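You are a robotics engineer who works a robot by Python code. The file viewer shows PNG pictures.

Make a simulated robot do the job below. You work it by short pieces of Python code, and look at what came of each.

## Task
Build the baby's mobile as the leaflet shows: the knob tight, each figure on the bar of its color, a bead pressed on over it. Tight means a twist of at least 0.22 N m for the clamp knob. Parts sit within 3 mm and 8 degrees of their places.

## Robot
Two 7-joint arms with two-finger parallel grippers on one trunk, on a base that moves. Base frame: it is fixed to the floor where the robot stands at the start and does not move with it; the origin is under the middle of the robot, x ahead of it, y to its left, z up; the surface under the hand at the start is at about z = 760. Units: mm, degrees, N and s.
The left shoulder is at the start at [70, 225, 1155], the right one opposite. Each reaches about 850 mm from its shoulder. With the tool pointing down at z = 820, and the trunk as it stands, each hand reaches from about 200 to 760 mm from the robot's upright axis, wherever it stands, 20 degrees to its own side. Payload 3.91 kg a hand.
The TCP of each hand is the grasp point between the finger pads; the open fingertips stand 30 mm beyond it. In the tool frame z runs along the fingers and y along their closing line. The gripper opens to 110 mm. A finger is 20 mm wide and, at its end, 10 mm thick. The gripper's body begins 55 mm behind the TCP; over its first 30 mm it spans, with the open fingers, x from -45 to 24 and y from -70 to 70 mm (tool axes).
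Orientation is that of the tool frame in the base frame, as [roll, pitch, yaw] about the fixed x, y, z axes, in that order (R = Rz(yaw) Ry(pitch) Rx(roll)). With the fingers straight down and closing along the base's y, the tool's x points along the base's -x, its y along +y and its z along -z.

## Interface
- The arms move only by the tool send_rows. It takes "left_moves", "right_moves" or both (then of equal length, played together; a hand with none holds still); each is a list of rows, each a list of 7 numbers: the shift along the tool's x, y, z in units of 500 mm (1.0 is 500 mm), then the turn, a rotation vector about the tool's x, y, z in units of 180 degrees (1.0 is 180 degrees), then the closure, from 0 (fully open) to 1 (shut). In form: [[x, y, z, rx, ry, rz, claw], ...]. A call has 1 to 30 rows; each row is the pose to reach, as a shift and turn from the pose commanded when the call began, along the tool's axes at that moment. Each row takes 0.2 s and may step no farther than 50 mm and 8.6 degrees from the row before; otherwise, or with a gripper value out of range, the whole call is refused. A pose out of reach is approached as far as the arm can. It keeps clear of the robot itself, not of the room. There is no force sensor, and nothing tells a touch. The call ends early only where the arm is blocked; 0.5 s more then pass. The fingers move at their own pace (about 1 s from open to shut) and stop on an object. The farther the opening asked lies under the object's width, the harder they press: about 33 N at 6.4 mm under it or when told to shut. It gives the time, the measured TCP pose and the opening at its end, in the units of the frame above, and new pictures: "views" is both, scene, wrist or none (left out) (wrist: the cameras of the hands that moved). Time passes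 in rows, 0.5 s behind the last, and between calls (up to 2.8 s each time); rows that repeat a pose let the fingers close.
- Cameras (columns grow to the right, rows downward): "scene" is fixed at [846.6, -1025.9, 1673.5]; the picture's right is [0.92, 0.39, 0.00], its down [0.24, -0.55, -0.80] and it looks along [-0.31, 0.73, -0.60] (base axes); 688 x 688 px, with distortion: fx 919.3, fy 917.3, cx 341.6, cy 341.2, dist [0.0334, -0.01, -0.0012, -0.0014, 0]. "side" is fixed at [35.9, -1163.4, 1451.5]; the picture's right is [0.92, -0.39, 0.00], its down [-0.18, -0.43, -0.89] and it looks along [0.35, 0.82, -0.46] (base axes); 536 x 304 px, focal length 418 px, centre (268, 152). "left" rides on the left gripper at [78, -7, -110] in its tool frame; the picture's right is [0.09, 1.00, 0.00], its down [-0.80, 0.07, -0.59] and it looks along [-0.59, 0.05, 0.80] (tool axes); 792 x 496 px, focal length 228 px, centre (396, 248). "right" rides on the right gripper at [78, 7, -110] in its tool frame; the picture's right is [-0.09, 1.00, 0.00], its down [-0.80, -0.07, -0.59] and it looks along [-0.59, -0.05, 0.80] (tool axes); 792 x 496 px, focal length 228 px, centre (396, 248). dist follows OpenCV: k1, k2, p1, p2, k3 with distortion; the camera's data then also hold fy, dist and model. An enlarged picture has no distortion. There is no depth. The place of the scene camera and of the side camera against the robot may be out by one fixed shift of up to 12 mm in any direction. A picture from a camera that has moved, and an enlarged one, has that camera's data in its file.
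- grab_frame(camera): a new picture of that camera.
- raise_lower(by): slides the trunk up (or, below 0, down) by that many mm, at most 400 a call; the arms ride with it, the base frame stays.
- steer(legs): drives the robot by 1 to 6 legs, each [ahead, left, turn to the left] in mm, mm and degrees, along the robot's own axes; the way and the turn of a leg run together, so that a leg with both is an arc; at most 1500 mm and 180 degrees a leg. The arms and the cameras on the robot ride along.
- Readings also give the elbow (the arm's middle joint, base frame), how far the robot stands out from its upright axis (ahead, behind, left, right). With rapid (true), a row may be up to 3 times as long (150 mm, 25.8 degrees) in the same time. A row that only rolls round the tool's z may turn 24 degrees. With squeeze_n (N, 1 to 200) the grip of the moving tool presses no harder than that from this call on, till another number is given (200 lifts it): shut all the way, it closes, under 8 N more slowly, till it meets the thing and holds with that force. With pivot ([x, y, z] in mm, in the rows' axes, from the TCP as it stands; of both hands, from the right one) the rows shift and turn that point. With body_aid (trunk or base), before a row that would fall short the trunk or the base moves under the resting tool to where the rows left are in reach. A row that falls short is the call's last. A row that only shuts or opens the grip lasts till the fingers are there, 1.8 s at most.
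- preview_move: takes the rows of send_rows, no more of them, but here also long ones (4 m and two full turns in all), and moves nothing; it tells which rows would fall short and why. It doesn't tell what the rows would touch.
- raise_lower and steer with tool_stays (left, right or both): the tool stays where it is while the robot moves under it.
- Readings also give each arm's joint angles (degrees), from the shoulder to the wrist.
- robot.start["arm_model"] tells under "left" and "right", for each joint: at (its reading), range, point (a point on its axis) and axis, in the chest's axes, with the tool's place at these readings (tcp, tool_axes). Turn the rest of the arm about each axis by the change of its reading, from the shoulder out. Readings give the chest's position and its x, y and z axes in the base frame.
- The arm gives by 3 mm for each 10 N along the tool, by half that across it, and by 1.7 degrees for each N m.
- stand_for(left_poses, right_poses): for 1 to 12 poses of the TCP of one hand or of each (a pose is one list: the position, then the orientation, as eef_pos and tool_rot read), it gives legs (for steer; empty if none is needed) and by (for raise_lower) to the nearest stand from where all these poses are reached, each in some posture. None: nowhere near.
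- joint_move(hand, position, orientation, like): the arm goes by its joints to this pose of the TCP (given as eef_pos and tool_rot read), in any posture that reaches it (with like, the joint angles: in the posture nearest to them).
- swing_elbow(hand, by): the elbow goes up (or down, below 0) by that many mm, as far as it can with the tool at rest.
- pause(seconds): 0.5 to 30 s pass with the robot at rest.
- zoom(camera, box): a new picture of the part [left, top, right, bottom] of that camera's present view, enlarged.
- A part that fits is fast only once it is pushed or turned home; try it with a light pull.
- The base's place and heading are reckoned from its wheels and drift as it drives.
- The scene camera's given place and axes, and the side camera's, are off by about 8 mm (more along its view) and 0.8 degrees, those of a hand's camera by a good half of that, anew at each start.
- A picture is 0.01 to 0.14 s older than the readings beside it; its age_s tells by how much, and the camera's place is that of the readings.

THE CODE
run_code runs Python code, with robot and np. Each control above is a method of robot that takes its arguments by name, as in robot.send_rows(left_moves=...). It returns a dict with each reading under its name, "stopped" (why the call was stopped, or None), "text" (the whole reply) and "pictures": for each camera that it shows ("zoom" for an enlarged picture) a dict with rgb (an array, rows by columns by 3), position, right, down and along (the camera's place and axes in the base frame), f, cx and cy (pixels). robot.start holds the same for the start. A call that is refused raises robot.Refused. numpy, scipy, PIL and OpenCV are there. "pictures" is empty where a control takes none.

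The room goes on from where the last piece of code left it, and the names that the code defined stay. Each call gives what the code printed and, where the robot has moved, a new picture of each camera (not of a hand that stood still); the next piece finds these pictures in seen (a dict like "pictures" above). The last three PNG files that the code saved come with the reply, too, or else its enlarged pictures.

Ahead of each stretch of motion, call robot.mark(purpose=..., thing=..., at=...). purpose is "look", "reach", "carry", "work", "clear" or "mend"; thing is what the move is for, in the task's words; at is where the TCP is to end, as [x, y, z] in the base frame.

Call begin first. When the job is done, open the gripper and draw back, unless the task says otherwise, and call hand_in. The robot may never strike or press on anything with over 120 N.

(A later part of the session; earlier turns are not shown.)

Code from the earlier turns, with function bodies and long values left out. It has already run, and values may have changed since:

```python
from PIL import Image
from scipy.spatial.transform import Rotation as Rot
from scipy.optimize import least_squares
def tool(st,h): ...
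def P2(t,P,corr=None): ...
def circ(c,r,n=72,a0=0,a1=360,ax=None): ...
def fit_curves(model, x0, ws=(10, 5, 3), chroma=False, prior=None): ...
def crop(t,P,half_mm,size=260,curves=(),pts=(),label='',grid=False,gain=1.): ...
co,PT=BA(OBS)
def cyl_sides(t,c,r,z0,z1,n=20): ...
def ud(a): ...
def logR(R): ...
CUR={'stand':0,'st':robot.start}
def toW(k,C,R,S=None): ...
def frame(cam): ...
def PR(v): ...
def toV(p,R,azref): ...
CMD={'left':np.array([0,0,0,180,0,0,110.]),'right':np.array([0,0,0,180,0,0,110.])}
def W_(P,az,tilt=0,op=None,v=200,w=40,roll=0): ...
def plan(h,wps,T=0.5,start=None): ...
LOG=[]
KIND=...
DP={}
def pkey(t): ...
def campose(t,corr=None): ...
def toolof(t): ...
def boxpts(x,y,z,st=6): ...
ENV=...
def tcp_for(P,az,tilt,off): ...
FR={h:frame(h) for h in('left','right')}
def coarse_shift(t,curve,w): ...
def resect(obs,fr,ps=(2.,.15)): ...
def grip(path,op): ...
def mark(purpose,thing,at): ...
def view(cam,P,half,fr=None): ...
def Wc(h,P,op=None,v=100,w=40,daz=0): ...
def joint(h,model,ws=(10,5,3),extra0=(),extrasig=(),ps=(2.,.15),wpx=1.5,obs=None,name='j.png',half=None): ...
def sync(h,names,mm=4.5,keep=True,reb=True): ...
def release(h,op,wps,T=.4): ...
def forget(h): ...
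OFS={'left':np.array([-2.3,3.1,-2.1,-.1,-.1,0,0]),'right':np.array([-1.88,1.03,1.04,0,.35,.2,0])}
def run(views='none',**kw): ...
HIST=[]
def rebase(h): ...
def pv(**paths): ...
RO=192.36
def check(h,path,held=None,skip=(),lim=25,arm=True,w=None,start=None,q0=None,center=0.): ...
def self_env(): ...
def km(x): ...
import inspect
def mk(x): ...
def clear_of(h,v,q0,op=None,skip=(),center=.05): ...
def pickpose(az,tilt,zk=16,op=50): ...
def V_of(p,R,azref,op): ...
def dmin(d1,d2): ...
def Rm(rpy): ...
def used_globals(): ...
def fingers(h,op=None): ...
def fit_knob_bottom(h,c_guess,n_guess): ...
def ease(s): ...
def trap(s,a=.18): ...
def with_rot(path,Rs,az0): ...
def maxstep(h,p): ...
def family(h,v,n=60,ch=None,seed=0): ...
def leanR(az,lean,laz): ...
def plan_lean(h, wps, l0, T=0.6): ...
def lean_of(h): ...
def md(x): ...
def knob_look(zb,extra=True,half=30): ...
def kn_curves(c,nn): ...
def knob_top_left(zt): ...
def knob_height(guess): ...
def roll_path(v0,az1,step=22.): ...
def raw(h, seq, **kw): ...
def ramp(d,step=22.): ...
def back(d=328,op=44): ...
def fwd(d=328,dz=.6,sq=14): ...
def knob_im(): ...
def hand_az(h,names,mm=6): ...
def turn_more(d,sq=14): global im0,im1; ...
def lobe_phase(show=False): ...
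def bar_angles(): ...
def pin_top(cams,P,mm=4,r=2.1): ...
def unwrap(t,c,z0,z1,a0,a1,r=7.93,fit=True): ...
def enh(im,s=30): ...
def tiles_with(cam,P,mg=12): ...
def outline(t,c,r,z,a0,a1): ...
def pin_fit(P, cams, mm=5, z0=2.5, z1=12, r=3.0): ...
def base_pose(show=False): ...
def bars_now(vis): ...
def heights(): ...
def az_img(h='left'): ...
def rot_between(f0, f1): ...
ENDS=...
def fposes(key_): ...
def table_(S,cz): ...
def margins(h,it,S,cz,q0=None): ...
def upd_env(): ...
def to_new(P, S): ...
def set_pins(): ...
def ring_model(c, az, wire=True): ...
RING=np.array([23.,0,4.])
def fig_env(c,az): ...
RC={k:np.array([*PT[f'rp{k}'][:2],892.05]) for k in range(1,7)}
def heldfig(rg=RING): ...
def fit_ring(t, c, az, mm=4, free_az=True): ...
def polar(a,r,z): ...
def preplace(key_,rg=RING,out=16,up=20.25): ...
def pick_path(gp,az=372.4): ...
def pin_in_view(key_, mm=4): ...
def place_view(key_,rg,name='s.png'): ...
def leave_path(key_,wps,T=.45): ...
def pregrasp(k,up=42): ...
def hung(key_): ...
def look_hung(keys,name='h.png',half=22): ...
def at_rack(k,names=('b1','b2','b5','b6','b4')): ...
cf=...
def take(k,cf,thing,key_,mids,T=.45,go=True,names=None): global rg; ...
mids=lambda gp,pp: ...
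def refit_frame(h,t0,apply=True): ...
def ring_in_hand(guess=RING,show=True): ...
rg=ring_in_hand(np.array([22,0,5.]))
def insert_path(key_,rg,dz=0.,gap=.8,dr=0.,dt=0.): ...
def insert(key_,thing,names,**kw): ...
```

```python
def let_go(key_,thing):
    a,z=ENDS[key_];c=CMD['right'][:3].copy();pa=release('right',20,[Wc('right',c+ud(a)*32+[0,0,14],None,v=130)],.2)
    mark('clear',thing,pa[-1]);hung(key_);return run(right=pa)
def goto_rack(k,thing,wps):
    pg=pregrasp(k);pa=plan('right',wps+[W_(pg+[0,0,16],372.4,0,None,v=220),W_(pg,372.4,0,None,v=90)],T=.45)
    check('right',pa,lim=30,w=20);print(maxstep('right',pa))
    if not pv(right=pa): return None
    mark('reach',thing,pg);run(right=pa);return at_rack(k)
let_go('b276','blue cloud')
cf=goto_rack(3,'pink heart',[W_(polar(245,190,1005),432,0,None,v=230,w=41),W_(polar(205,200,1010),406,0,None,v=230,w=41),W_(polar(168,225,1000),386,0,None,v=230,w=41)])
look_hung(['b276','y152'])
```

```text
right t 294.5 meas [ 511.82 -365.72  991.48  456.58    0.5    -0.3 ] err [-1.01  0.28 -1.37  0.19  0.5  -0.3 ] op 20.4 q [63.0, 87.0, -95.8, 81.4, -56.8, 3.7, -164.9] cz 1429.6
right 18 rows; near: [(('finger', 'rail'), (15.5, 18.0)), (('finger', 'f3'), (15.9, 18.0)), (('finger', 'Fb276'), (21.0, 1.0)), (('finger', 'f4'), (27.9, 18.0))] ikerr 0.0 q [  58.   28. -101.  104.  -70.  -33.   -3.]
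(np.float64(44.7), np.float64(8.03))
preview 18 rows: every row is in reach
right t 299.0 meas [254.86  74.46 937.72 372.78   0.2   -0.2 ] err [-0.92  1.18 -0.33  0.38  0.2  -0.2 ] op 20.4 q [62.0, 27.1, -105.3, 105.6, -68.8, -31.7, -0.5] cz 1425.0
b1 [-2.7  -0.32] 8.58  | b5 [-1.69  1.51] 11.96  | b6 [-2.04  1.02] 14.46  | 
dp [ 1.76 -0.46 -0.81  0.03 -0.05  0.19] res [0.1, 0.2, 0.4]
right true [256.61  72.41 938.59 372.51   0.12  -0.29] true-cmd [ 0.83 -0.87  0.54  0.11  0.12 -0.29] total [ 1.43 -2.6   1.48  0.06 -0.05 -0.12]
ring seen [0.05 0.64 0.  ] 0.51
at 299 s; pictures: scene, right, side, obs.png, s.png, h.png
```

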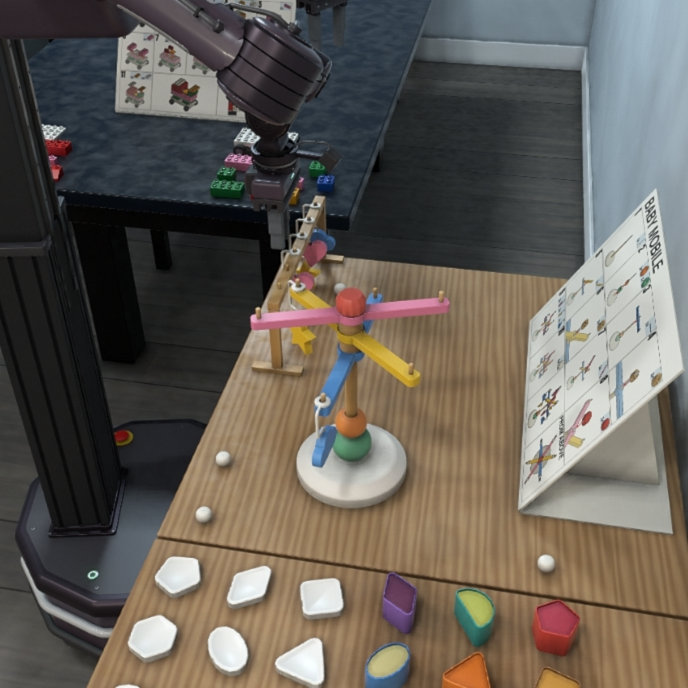

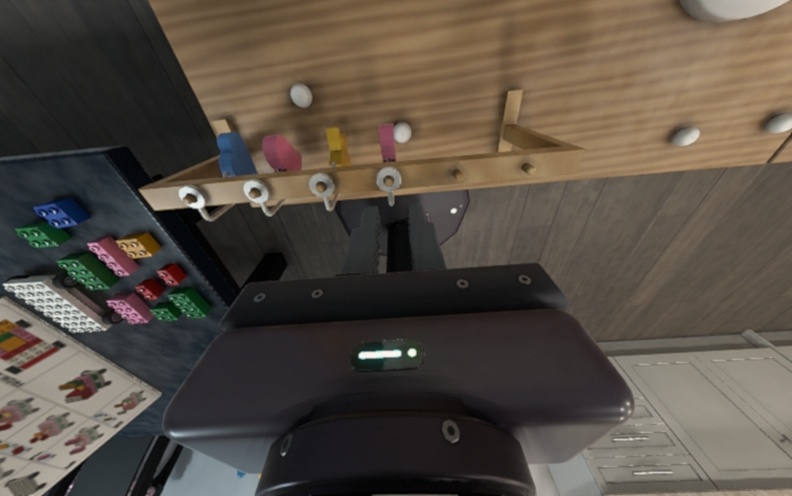

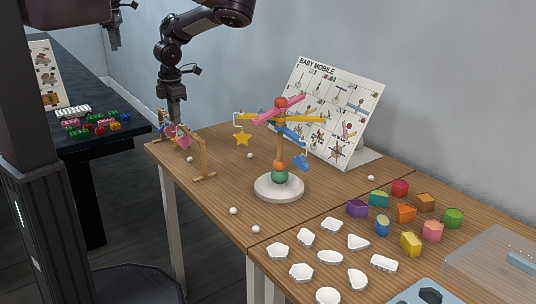

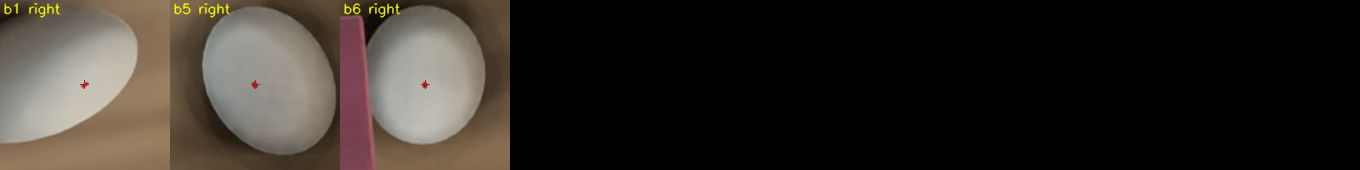

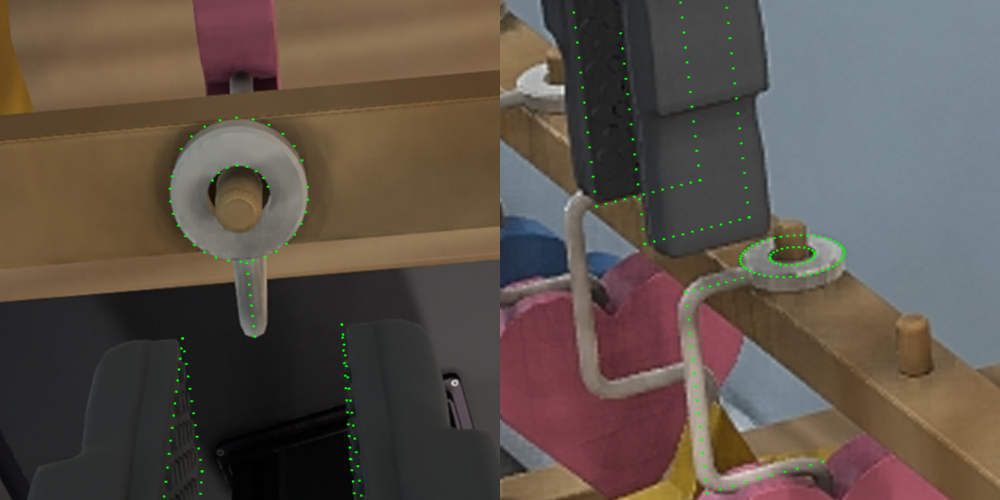

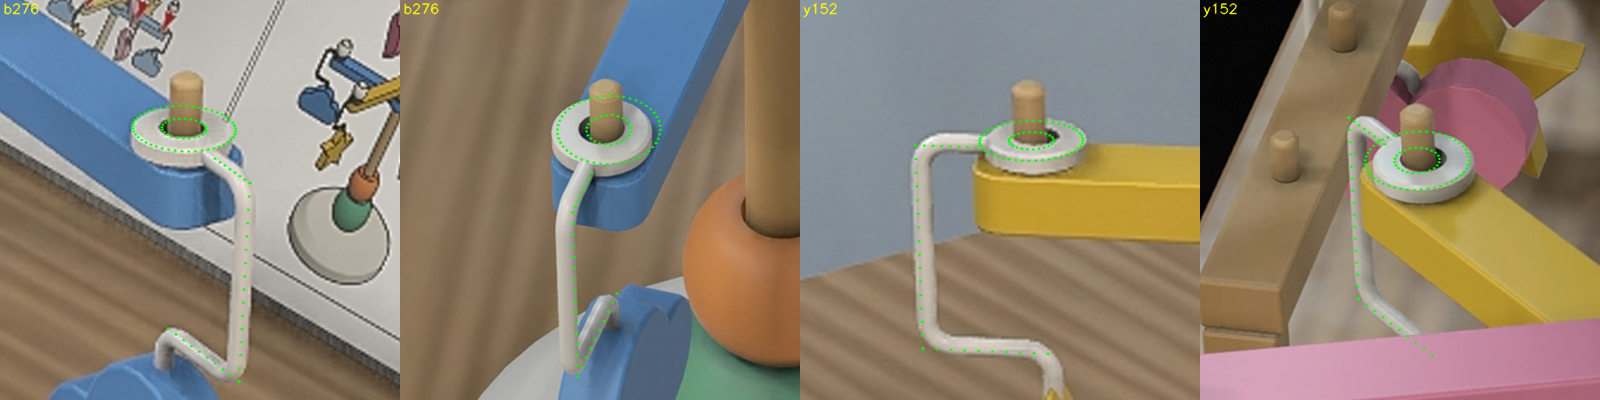

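```python
def heldfig(rg=RING): return np.concatenate([boxpts((-31,31),(-6,6),(39,99),6),circ([0,0,0],9.1,12),np.linspace([-21,0,0],[-21,0,40],9),np.linspace([-21,0,40],[2,0,40],6)])+rg
_pp=preplace
def preplace(key_,rg=RING,out=16,up=20.25): return _pp(key_,rg,out,19.5)
mids=lambda gp,pp:[W_(gp+[-36,-55,135],375,0,0,v=190),W_(polar(165,240,1045),382,0,0,v=210),W_(polar(192,212,1052),389,0,0,v=210)]
print(take(3,cf,'pink heart','p212',mids))
```

```text
right 21 rows; near: [(('held', 'rail'), (1.7, 0.0)), (('finger', 'rail'), (5.2, 0.0)), (('held', 'pink'), (6.0, 18.7)), (('held', 'b6'), (16.0, 0.0)), (('finger', 'pink'), (20.1, 21.0)), (('finger', 'f4'), (27.2, 0.0))] ikerr 0.0 q [  71.  107. -100.  124.  -63.  -10.  -81.]
preview 27 rows: every row is in reach
(np.float64(41.7), np.float64(2.51)) 27
right t 301.0 meas [254.16  75.17 894.62 372.08  -0.2    0.  ] err [-1.65  1.57 -1.43 -0.32 -0.2   0.  ] op 3.2 q [58.2, 25.6, -107.6, 98.6, -61.5, -32.8, -7.0] cz 1425.0
right t 306.3 meas [ 367.25 -280.98 1049.2   391.38   -0.1     0.1 ] err [-0.5   1.18 -2.   -0.27 -0.1   0.1 ] op 3.3 q [78.0, 106.9, -105.6, 124.0, -65.1, -11.8, -81.1] cz 1424.4
b1 [-5.2  -1.56] 0.85 X | b2 [-1.84 -2.29] 8.58  | b5 [-1.97  0.14] 7.81  | b6 [-2.26 -0.43] 9.51  | p212 [1.   4.94] 0.25  | 
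dp [-1.47 -5.95 -8.37 -1.44  0.26  0.22] res [0.6, 1.0, 20.6, 1.5]
drop b6
dp [-1.66 -5.98 -8.62 -1.45  0.28  0.23] res [0.5, 0.0, 0.5]
right true [ 374.4  -275.51 1054.91  391.47   -1.65   -0.22] true-cmd [ 6.64  6.65  3.71 -0.19 -1.65 -0.22] total [ 8.07  4.05  5.18 -0.13 -1.71 -0.33]
ring in tool [22.03 -0.12  5.34] 0.28
ring - pin: radial 8.49 tang -2.20 bottom over bar 19.49
True
at 306 s; pictures: scene, right, side, obs.png, s.png
```

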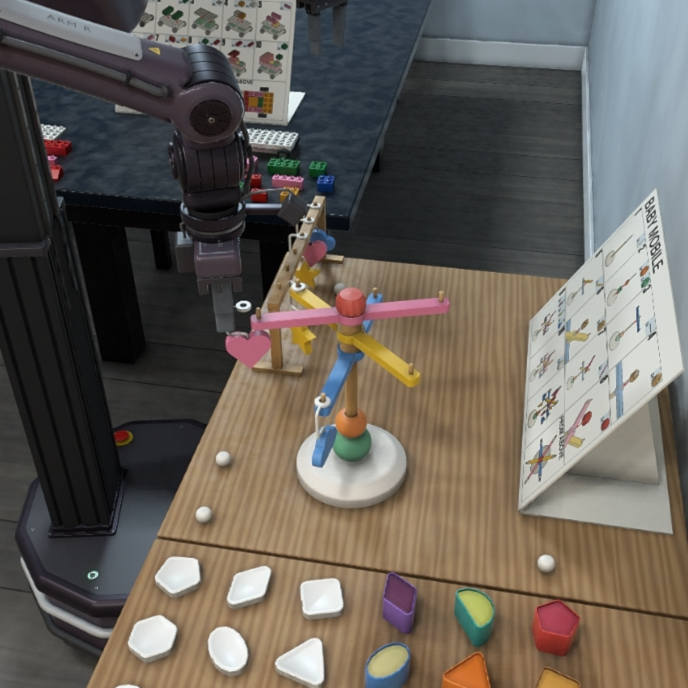

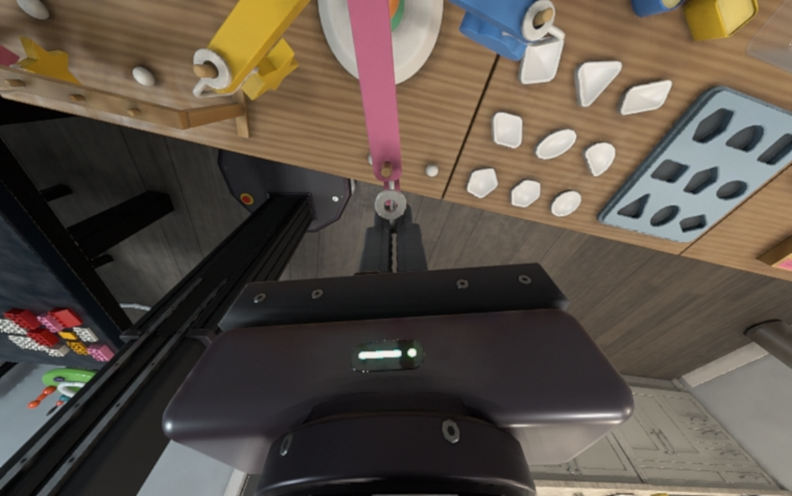

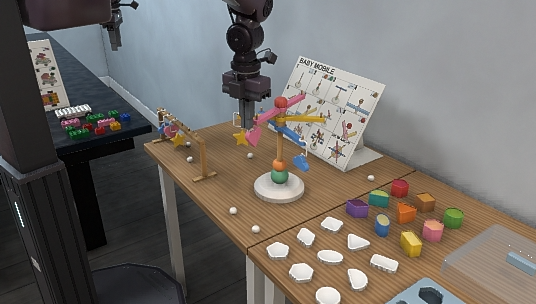

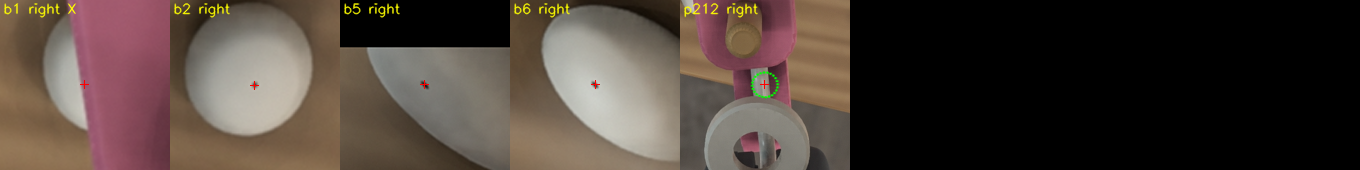

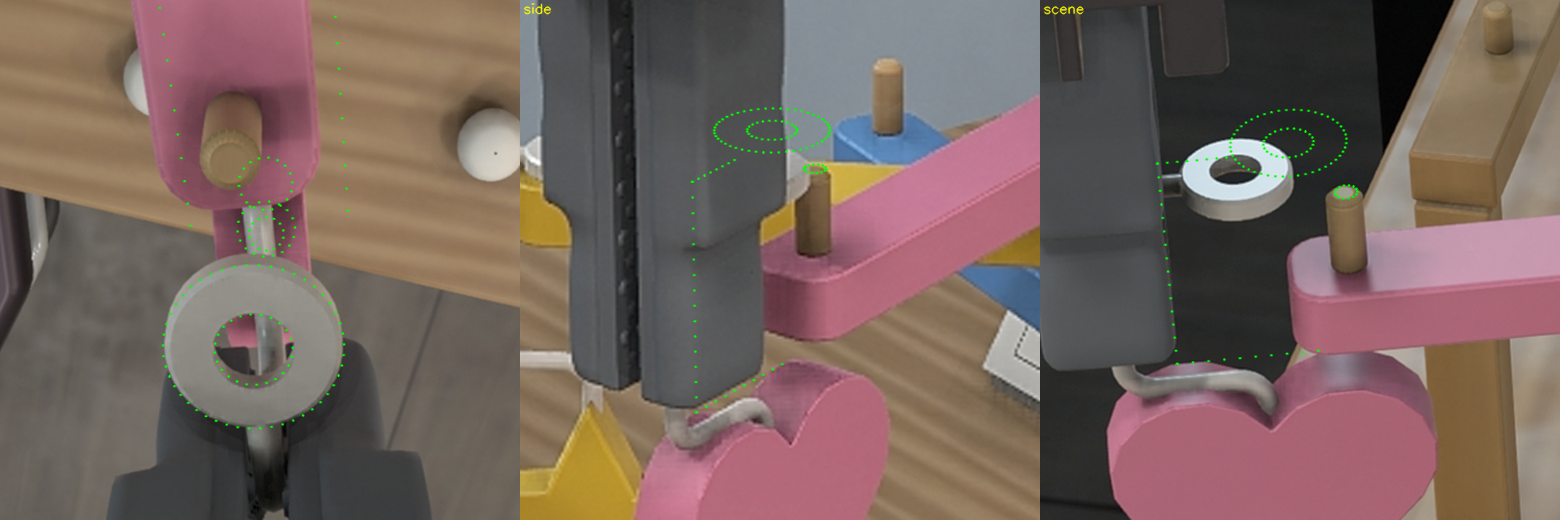

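```python
def ring_curves_W(c,t,full=False):
    av=np.degrees(np.arctan2(*(campose(t)[0]-c)[1::-1]))
    return [circ(c+[0,0,1.75],9.05,30,av+110,av+250),circ(c-[0,0,1.75],9.05,24,av-60,av+60),circ(c+[0,0,1.75],4,12,av-60,av+60)]
def align(key_,fixed=(),beads=('b1','b2','b3','b4','b5','b6'),guess=None):
    global rg
    forget('right');o_=sync('right',list(beads),6,reb=False);rg=ring_in_hand(RING if guess is None else guess)
    a,z=ENDS[key_];P=PT[key_];F=np.array([*P[:2],z]);u_=ud(a);n_=ud(a+90);p,R=toolof(FR['right']);cW=p+R@rg;G=(cW+F)/2-u_*6;t=view('right',G,32);tf=[view(c,cW,20) for c in fixed]
    def pinc(s=0): return [L+s for L in cyl_sides(t,F,3.,z+1.5,z+12)]+[np.linspace(F+n_*k*9-u_*2,F+n_*k*9-u_*26,16)+s for k in(-1,1)]+[circ(P-[0,0,1.2],3,12,a-55,a+55)+s,np.linspace(F+u_*9.4-n_*4,F+u_*9.4+n_*4,8)+s]
    C_,R_=campose(t);pm=t['f']/((F-C_)@R_[:,2]);sh=coarse_shift(t,np.concatenate(pinc()),3*pm);print('coarse',(R.T@sh).round(2))
    k=pkey(FR['right']);d0=DP.get(k,np.zeros(6)).copy();uv=P2(t,F+sh)[0];KIND['_']=('circ',3);PT['_']=F;resect(o_+[('_',t,*uv,.5)],FR['right'])
    def model(p,R,e):
        c=p+R@(rg+np.array([e[0]*-55/114,0,e[0]])+[e[1],e[2],0]);return [(t,L) for L in pinc()+ring_curves_W(c,t)]+[(tt,L) for tt in tf for L in ring_curves_W(c,tt)]
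    e=joint('right',model,ws=(6,4,3),extra0=(0,0,0),extrasig=(.7,.3,.3),obs=o_,ps=(2.5,.2),name='j.png');rg=rg+np.array([e[0]*-55/114,0,e[0]])+[e[1],e[2],0];rebase('right');print('rg',rg.round(2));place_view(key_,rg)
align('p212',('scene',),('b2','b5','b6'),np.array([22,0,5.]))
```

```text
b2 [-1.84 -2.29] 8.63  | b5 [-1.97  0.14] 7.89  | b6 [-2.26 -0.43] 9.47  | 
dp [ 2.41  1.86  0.54  0.01 -0.13  0.19] res [0.2, 0.3, 0.5]
ring in tool [22.04 -0.12  5.32] 0.27
coarse [ 0.05 -0.24  0.02]
dp [ 2.71  1.83  0.74  0.01 -0.16  0.18] res [0.2, 0.2, 0.4, 0.2]
dp [ 2.42  2.28 -0.89 -0.01 -0.01  0.2 ] extra [ 0.05 -0.01 -0.05] sd [0.08 0.13 0.33 0.04 0.04 0.02 0.31 0.04 0.06] edge med [0.8, 0.1, 0.3, 0.7, 0.2, 1.3, 0.5, 0.8, 0.5, 0.9, 1.2, 0.8] lm [('b2', 3.9), ('b5', 0.0), ('b6', 0.3)]
right true [ 368.28 -282.32 1051.63  391.31   -0.2    -0.09] true-cmd [-6.12 -6.81 -3.28 -0.15  1.45  0.12] total [ 1.96 -2.76  1.9  -0.28 -0.25 -0.21]
rg [22.   -0.17  5.37]
ring - pin: radial 17.16 tang 0.38 bottom over bar 16.73
at 306 s; pictures: obs.png, j.png, s.png
```

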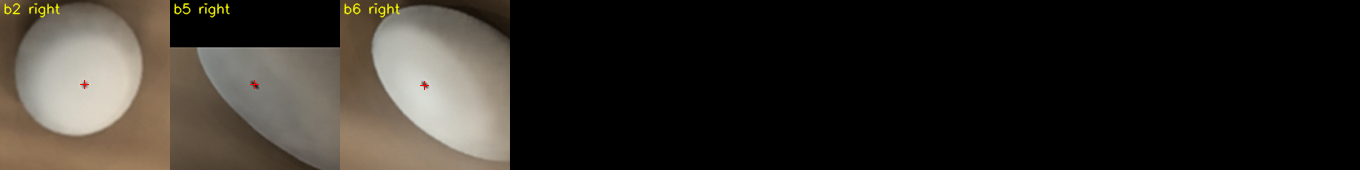

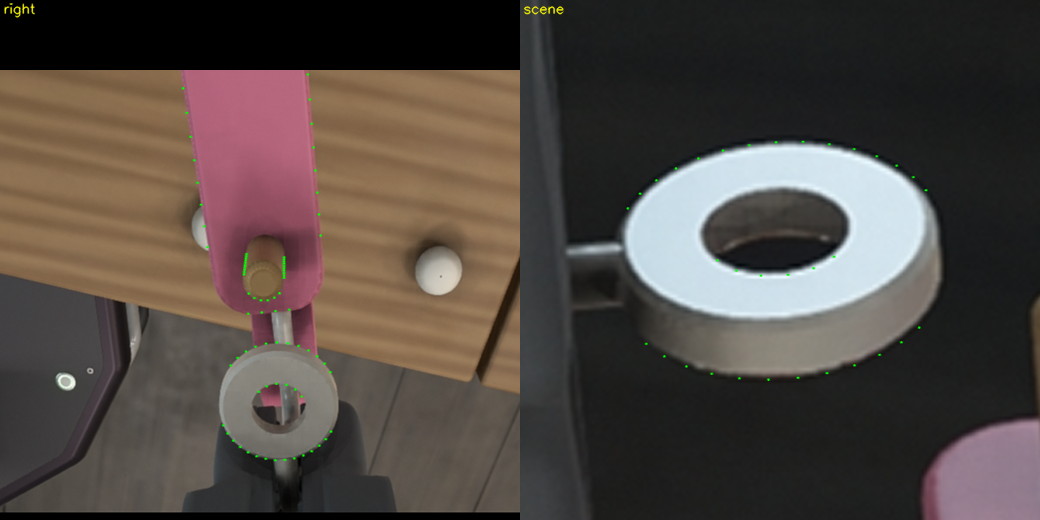

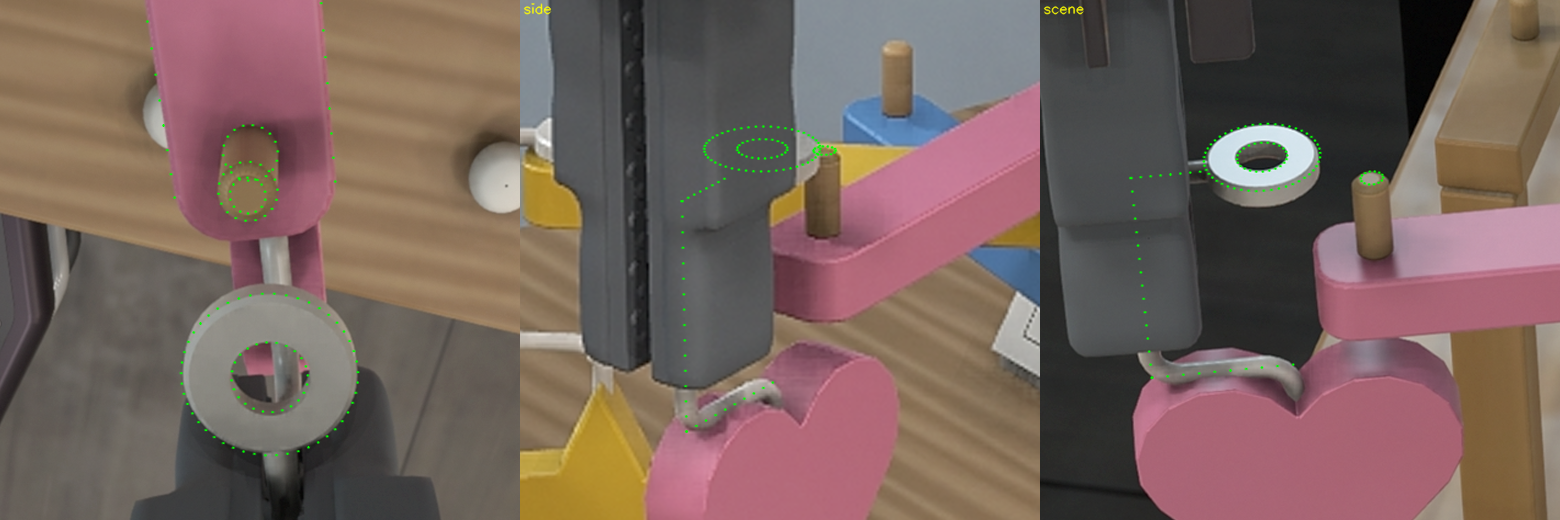

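```python
insert('p212','pink heart',['b2','b5','b6'],dz=0.3)
```

```text
right t 308.1 meas [ 381.95 -271.38 1033.2   391.88    0.6     0.6 ] err [-0.79  1.73 -2.12  0.23  0.6   0.6 ] op 3.3 q [76.5, 102.5, -106.8, 120.6, -61.6, -11.8, -81.2] cz 1424.4
b2 [-0.79 -2.6 ] 8.75  | b5 [-1.02  0.17] 7.74  | b6 [-1.38 -0.57] 9.05  | 
dp [ 1.87  2.06  0.83  0.   -0.19  0.21] res [0.2, 0.2, 0.4]
ring in tool [21.97 -0.11  5.44] 0.28
ring - pin: radial 1.58 tang -0.87 bottom over bar -0.91
at 308 s; pictures: scene, right, side, obs.png, s.png
```

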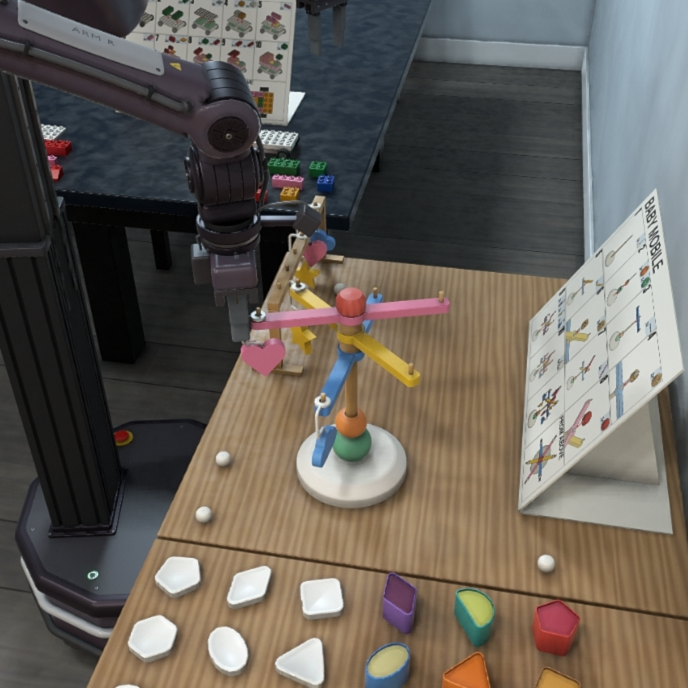

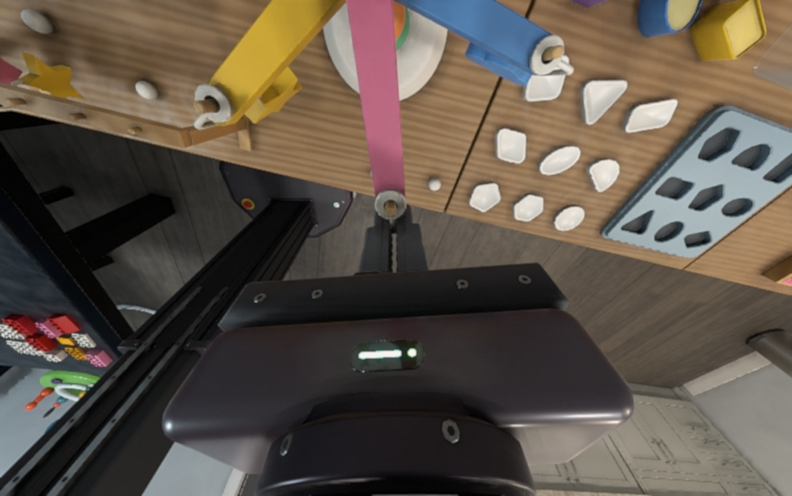

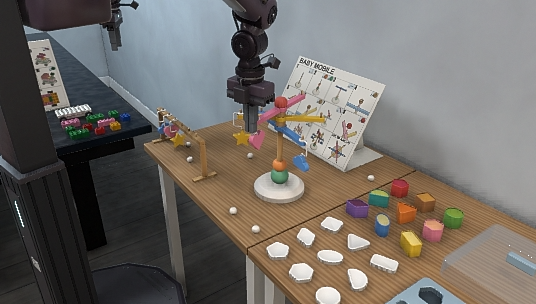

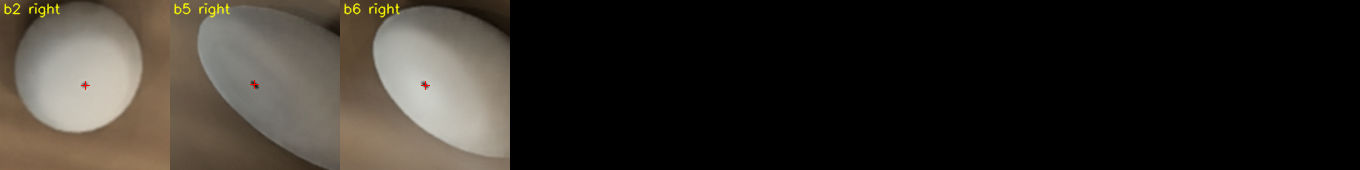

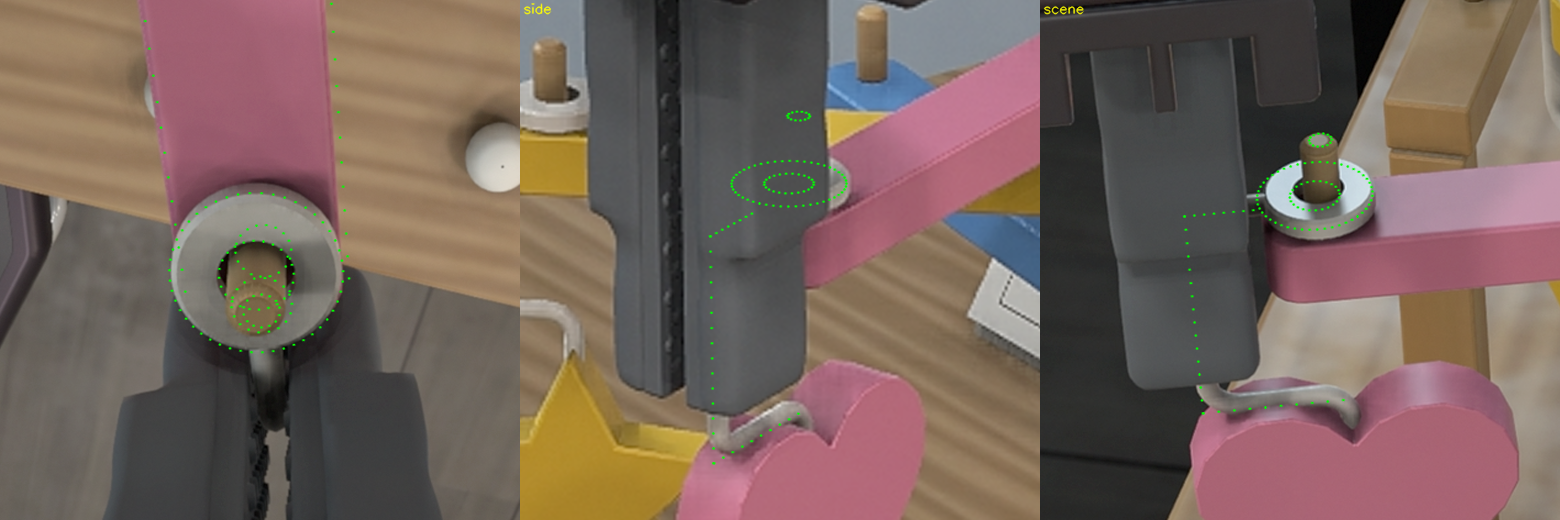

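```python
let_go('p212','pink heart')
cf=goto_rack(4,'yellow star',[W_(polar(180,195,1040),386,0,None,v=230),W_(polar(150,245,1000),378,0,None,v=230)])
look_hung(['p212'])
def take(k,cf,thing,key_,mids,T=.45,go=True,fixed=(),beads=('b1','b2','b3','b4','b5','b6')):
    gp=tcp_for((cf+RC[k])/2,372.4,0,RING+[.5,0,0]);p0=grip(plan('right',[W_(gp+[0,0,20],372.4,0,None,v=100),W_(gp,372.4,0,None,v=70)],T=.35),0)
    pp=preplace(key_,RING+[0,0,.7]);a=ENDS[key_][0]
    lift=plan('right',[W_(gp+[0,0,19],372.4,0,0,v=60)],T=.08,start=p0[-1])
    rest=plan('right',[W_(gp+[0,0,19]+ud(RO)*52,372.4,0,0,v=110)]+mids(gp,pp)+[W_(polar(a,195,pp[2]+2),pp[3],0,0,v=170,w=41),W_(pp[:3],pp[3],0,0,v=100)],T=T,start=lift[-1]);p1=np.vstack([lift,rest])
    check('right',p1,start=p0[-1],held=heldfig(),skip=(f'f{k}',),lim=35,w=3.6);full=np.vstack([p0,p1]);okp=pv(right=full);print(maxstep('right',full),len(full))
    if not(okp and go): return False
    mark('reach',thing,gp)
    if not run(right=p0) or not 2.3<CUR['st']['right_opening']<4.6: return False
    del ENV[f'f{k}'];mark('carry',thing,pp)
    if not run(right=p1): return False
    if CUR['st']['right_opening']<2: print('LOST');return False
    FR['right']=frame('right');align(key_,fixed,beads);return True
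mids=lambda gp,pp:[W_(gp+[-48,-10,135],356,0,0,v=190,w=41),W_([340,70,1036],320,0,0,v=210,w=41),W_(polar(90,222,1034),282,0,0,v=210,w=41),W_(polar(55,215,1032),243,0,0,v=210,w=41),W_(polar(25,212,1030),210,0,0,v=210,w=41),W_(polar(-3,205,1028),178,0,0,v=210,w=41)]
take(4,cf,'yellow star','y332',mids,go=False)
```

```text
right t 309.8 meas [ 353.95 -287.57 1046.8   391.88    0.5     0.6 ] err [-1.55  2.33 -2.52  0.23  0.5   0.6 ] op 20.2 q [76.4, 110.3, -105.4, 125.8, -63.3, -11.7, -83.8] cz 1422.5
right 14 rows; near: [(('finger', 'rail'), (15.5, 14.0)), (('finger', 'f4'), (15.9, 14.0)), (('finger', 'Fp212'), (21.4, 1.0)), (('finger', 'f5'), (27.2, 14.0))] ikerr 0.0 q [  64.   17. -106.   98.  -70.  -27.    3.]
(np.float64(42.7), np.float64(2.59))
preview 14 rows: every row is in reach
right t 313.7 meas [244.38 124.17 937.02 373.08   0.2    0.4 ] err [-1.09  1.58 -1.03  0.68  0.2   0.4 ] op 20.2 q [63.5, 17.4, -105.3, 98.8, -69.8, -28.9, 2.9] cz 1422.4
b1 [-2.65 -1.49] 7.82  | b5 [-1.11  0.53] 12.13  | b6 [-1.46 -0.03] 13.59  | 
dp [ 0.71  0.37 -1.02  0.   -0.01  0.23] res [0.1, 0.2, 0.4]
right true [244.68 123.23 937.41 372.8    0.13   0.26] true-cmd [-0.79  0.64 -0.64  0.4   0.13  0.26] total [ 1.17 -2.13  1.26  0.12 -0.12  0.05]
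ring seen [-0.17  0.12  0.  ] 0.53
right 37 rows; near: [(('held', 'rail'), (1.7, 0.0)), (('held', 'yel'), (5.3, 34.7)), (('finger', 'rail'), (5.4, 2.0)), (('finger', 'yel'), (19.6, 37.0)), (('finger', 'f5'), (26.8, 0.0)), (('held', 'f5'), (31.4, 0.0)), (('held', 'b5'), (32.8, 0.0)), (('held', 'table'), (33.0, 0.0))] ikerr 38.9 q [ 76.  38. -86.   2. -84.   4. 109.]
preview 43 rows: every row is in reach
(np.float64(35.1), np.float64(8.18)) 43
at 314 s; pictures: scene, right, side, obs.png, s.png, h.png
```

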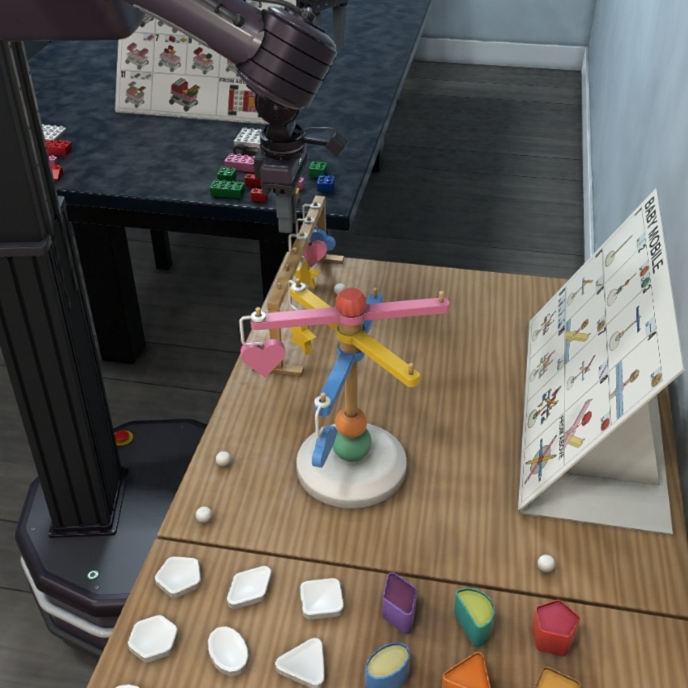

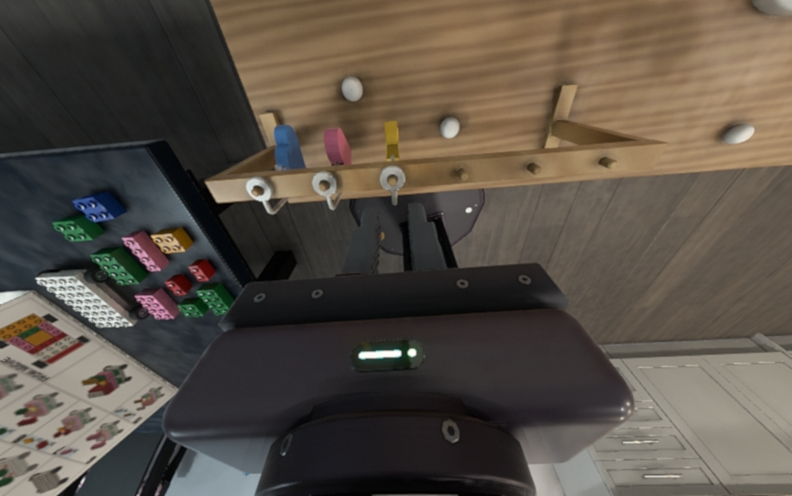

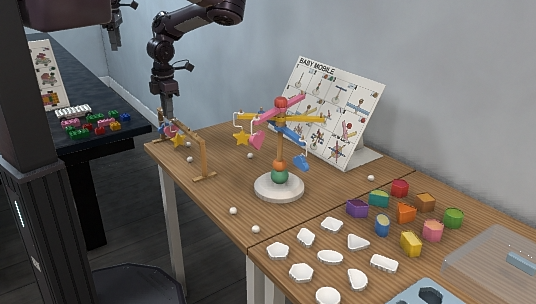

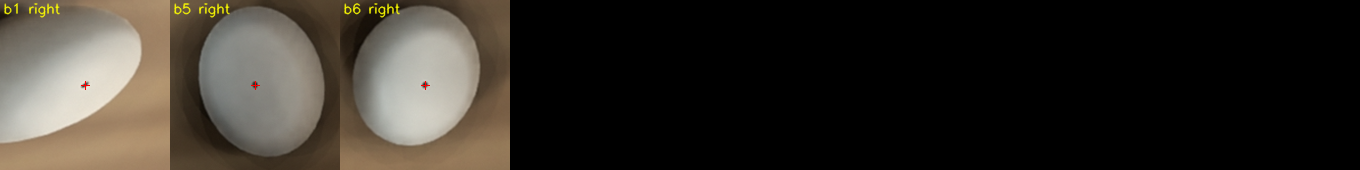

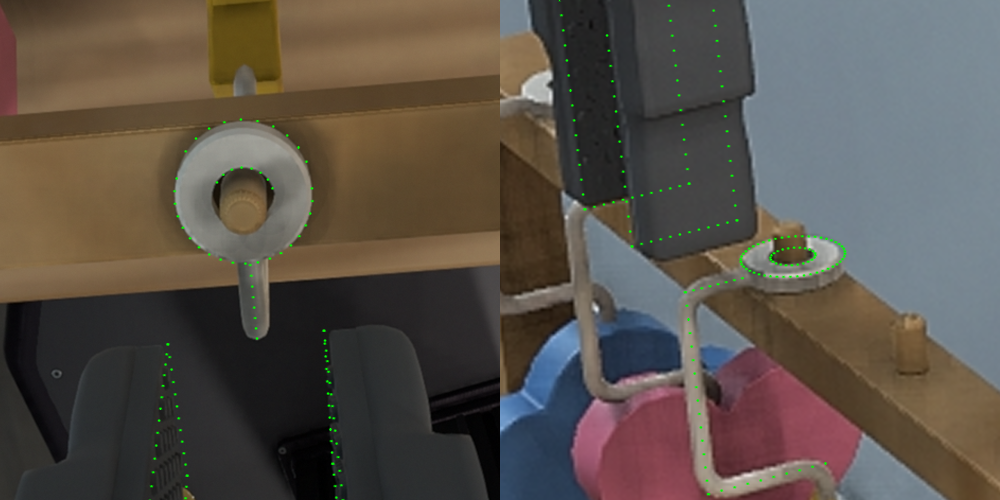

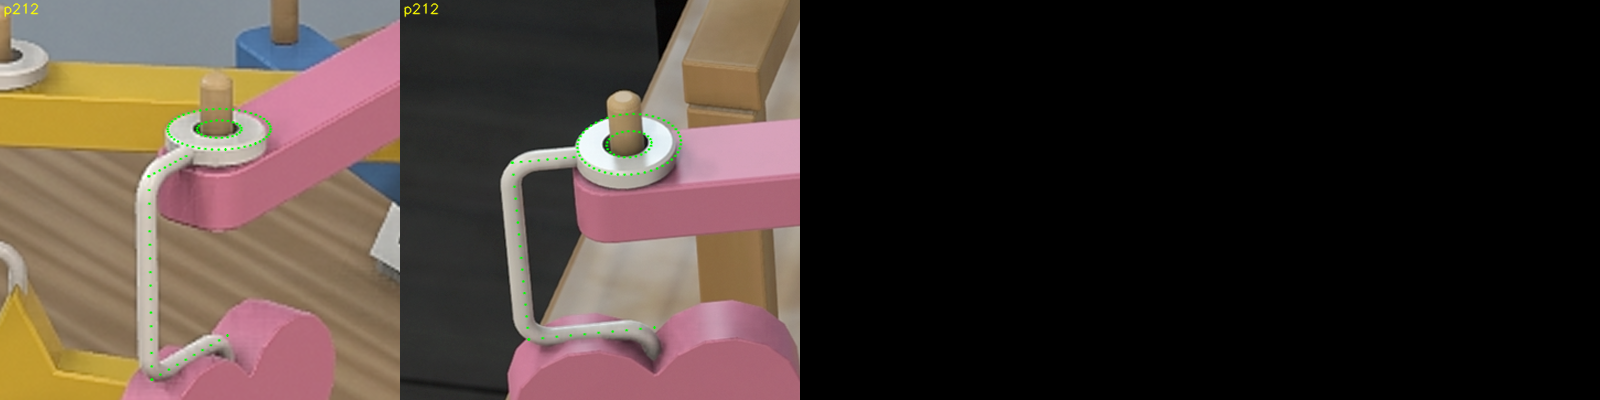

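```python
src=inspect.getsource(take).replace("def take(k,cf,thing,key_,mids,T=.45,","def take(k,cf,thing,key_,mids,T=.45,rl=195,").replace("polar(a,195,pp[2]+2)","polar(a,rl,pp[2]+2)");exec(src)
mids=lambda gp,pp:[W_(gp+[-48,-10,135],356,0,0,v=190,w=41),W_([340,60,1036],320,0,0,v=210,w=41),W_(polar(92,208,1032),280,0,0,v=210,w=41),W_(polar(58,185,1028),243,0,0,v=210,w=41),W_(polar(30,180,1026),211,0,0,v=210,w=41),W_(polar(-2,170,1025),178,0,0,v=210,w=41)]
take(4,cf,'yellow star','y332',mids,rl=172,go=False)
```

```text
right 36 rows; near: [(('held', 'rail'), (1.7, 0.0)), (('held', 'yel'), (4.6, 33.0)), (('finger', 'rail'), (5.4, 2.0)), (('finger', 'yel'), (19.6, 36.0)), (('held', 'pink'), (22.9, 27.3)), (('finger', 'f5'), (26.8, 0.0)), (('held', 'blue'), (28.2, 19.0)), (('held', 'f5'), (31.4, 0.0)), (('held', 'b5'), (32.8, 0.0)), (('held', 'table'), (33.0, 0.0))] ikerr 0.0 q [ 62.  61. -72.  51. -77.  -6. 132.]
preview 42 rows: every row is in reach
(np.float64(35.1), np.float64(8.14)) 42
at 314 s; pictures: scene, side
```

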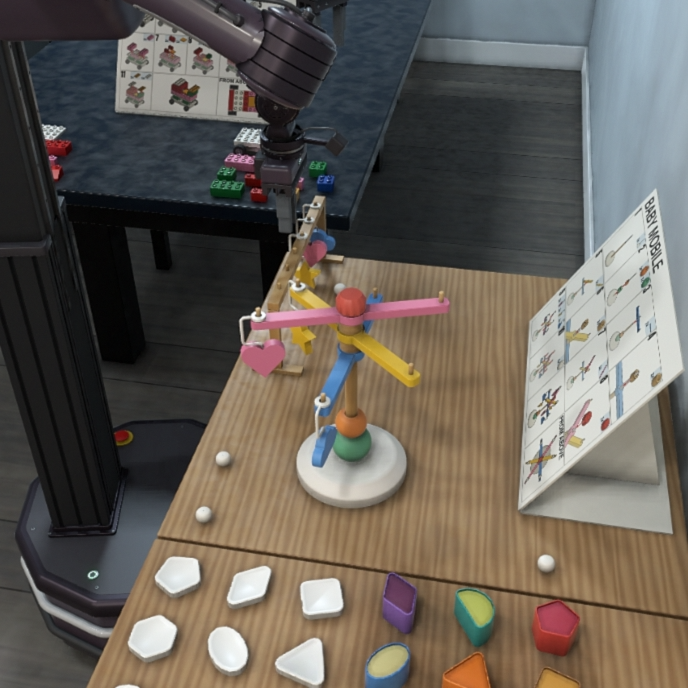

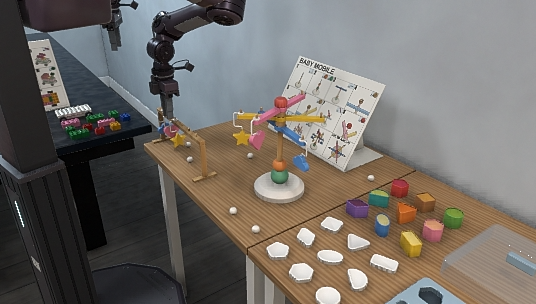

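```python
def take(k,cf,thing,key_,mids,T=.45,rl=195,go=True,fixed=(),beads=('b1','b2','b3','b4','b5','b6')):
    gp=tcp_for((cf+RC[k])/2,372.4,0,RING+[.5,0,0]);p0=grip(plan('right',[W_(gp+[0,0,20],372.4,0,None,v=100),W_(gp,372.4,0,None,v=70)],T=.35),0)
    pp=preplace(key_,RING+[0,0,.7]);a=ENDS[key_][0]
    lift=plan('right',[W_(gp+[0,0,19],372.4,0,0,v=60)],T=.08,start=p0[-1])
    out=[W_(gp+[0,0,19]+ud(RO)*52,372.4,0,0,v=110)];tail=mids(gp,pp)+[W_(polar(a,rl,pp[2]+2),pp[3],0,0,v=170,w=42),W_(pp[:3],pp[3],0,0,v=100)]
    parts=[np.vstack([lift,plan('right',out+tail,T=T,start=lift[-1])])]
    if len(parts[0])>30:
        A_=np.vstack([lift,plan('right',out,T=.3,start=lift[-1])]);parts=[A_,plan('right',tail,T=T,start=A_[-1])]
    p1=np.vstack(parts);check('right',p1,start=p0[-1],held=heldfig(),skip=(f'f{k}',),lim=35,w=3.6);full=np.vstack([p0,p1]);okp=pv(right=full);print(maxstep('right',full),[len(x) for x in parts])
    if not(okp and go and len(parts[-1])<=30): return False
    mark('reach',thing,gp)
    if not run(right=p0) or not 2.3<CUR['st']['right_opening']<4.6: return False
    del ENV[f'f{k}'];mark('carry',thing,pp)
    for x in parts:
        if not run(right=x): return False
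        if CUR['st']['right_opening']<2: print('LOST');return False
    FR['right']=frame('right');align(key_,fixed,beads);return True
mids=lambda gp,pp:[W_(gp+[-48,-10,135],349,0,0,v=200,w=42.5),W_([340,60,1036],316,0,0,v=215,w=42.5),W_(polar(92,208,1032),279,0,0,v=210,w=42.5),W_(polar(58,185,1028),243,0,0,v=210,w=42.5),W_(polar(30,180,1026),211,0,0,v=210,w=42.5),W_(polar(-2,170,1025),178,0,0,v=210,w=42.5)]
print(take(4,cf,'yellow star','y332',mids,rl=172,T=.4))
```

```text
right 36 rows; near: [(('held', 'rail'), (1.7, 0.0)), (('held', 'yel'), (4.6, 33.0)), (('finger', 'rail'), (5.4, 2.0)), (('finger', 'yel'), (19.6, 36.0)), (('held', 'pink'), (22.8, 27.3)), (('finger', 'f5'), (26.8, 0.0)), (('held', 'blue'), (27.7, 19.3)), (('held', 'f5'), (31.4, 0.0)), (('held', 'b5'), (32.8, 0.0)), (('held', 'table'), (33.0, 0.0))] ikerr 0.0 q [ 63.  61. -72.  51. -77.  -6. 132.]
preview 42 rows: every row is in reach
(np.float64(38.9), np.float64(8.31)) [6, 30]
right t 315.7 meas [245.68 124.67 896.52 372.38   0.1    0.2 ] err [ 0.78  2.13  0.47 -0.02  0.1   0.2 ] op 3.2 q [59.9, 16.0, -107.8, 92.1, -63.7, -30.0, -2.6] cz 1422.4
right t 317.4 meas [192.87 113.19 914.83 372.38   0.1    0.2 ] err [-1.23  1.78 -0.22 -0.02  0.1   0.2 ] op 3.1 q [59.2, 14.3, -108.8, 100.2, -68.2, -34.2, 8.0] cz 1422.2
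right t 324.3 meas [ 624.45 -272.76 1023.08  151.38    0.41    0.1 ] err [-1.11  1.51 -0.82 -0.36  0.41  0.1 ] op 3.1 q [74.2, 63.8, -93.5, 57.5, -71.3, 3.7, 139.1] cz 1420.8
b3 [ 3.69 -1.96] 6.41  | 
dp [-2.97  1.47  0.53 -0.05 -0.08  0.  ] res [0.1]
ring in tool [21.68 -0.06  6.48] 0.3
coarse [-0.67 -1.13 -0.56]
dp [-1.44  0.33  0.03 -0.2  -0.3   0.03] res [0.3, 0.1]
dp [-0.87  1.57 -3.59 -0.09 -0.48  0.02] extra [ 1.47  0.1  -0.14] sd [0.19 0.3  0.65 0.07 0.05 0.14 0.48 0.04 0.06] edge med [0.6, 0.5, 0.4, 0.9, 0.3, 1.0, 0.8, 0.5, 0.3] lm [('b3', 0.2)]
right true [ 623.52 -274.19 1025.07  151.35    0.22    0.42] true-cmd [-2.05  0.08  1.17 -0.39  0.22  0.42] total [-0.88 -2.05  2.44 -0.27  0.09  0.47]
rg [21.07 -0.2   7.95]
ring - pin: radial 16.06 tang -1.01 bottom over bar 15.75
True
at 324 s; pictures: scene, right, side, obs.png, j.png, s.png
```

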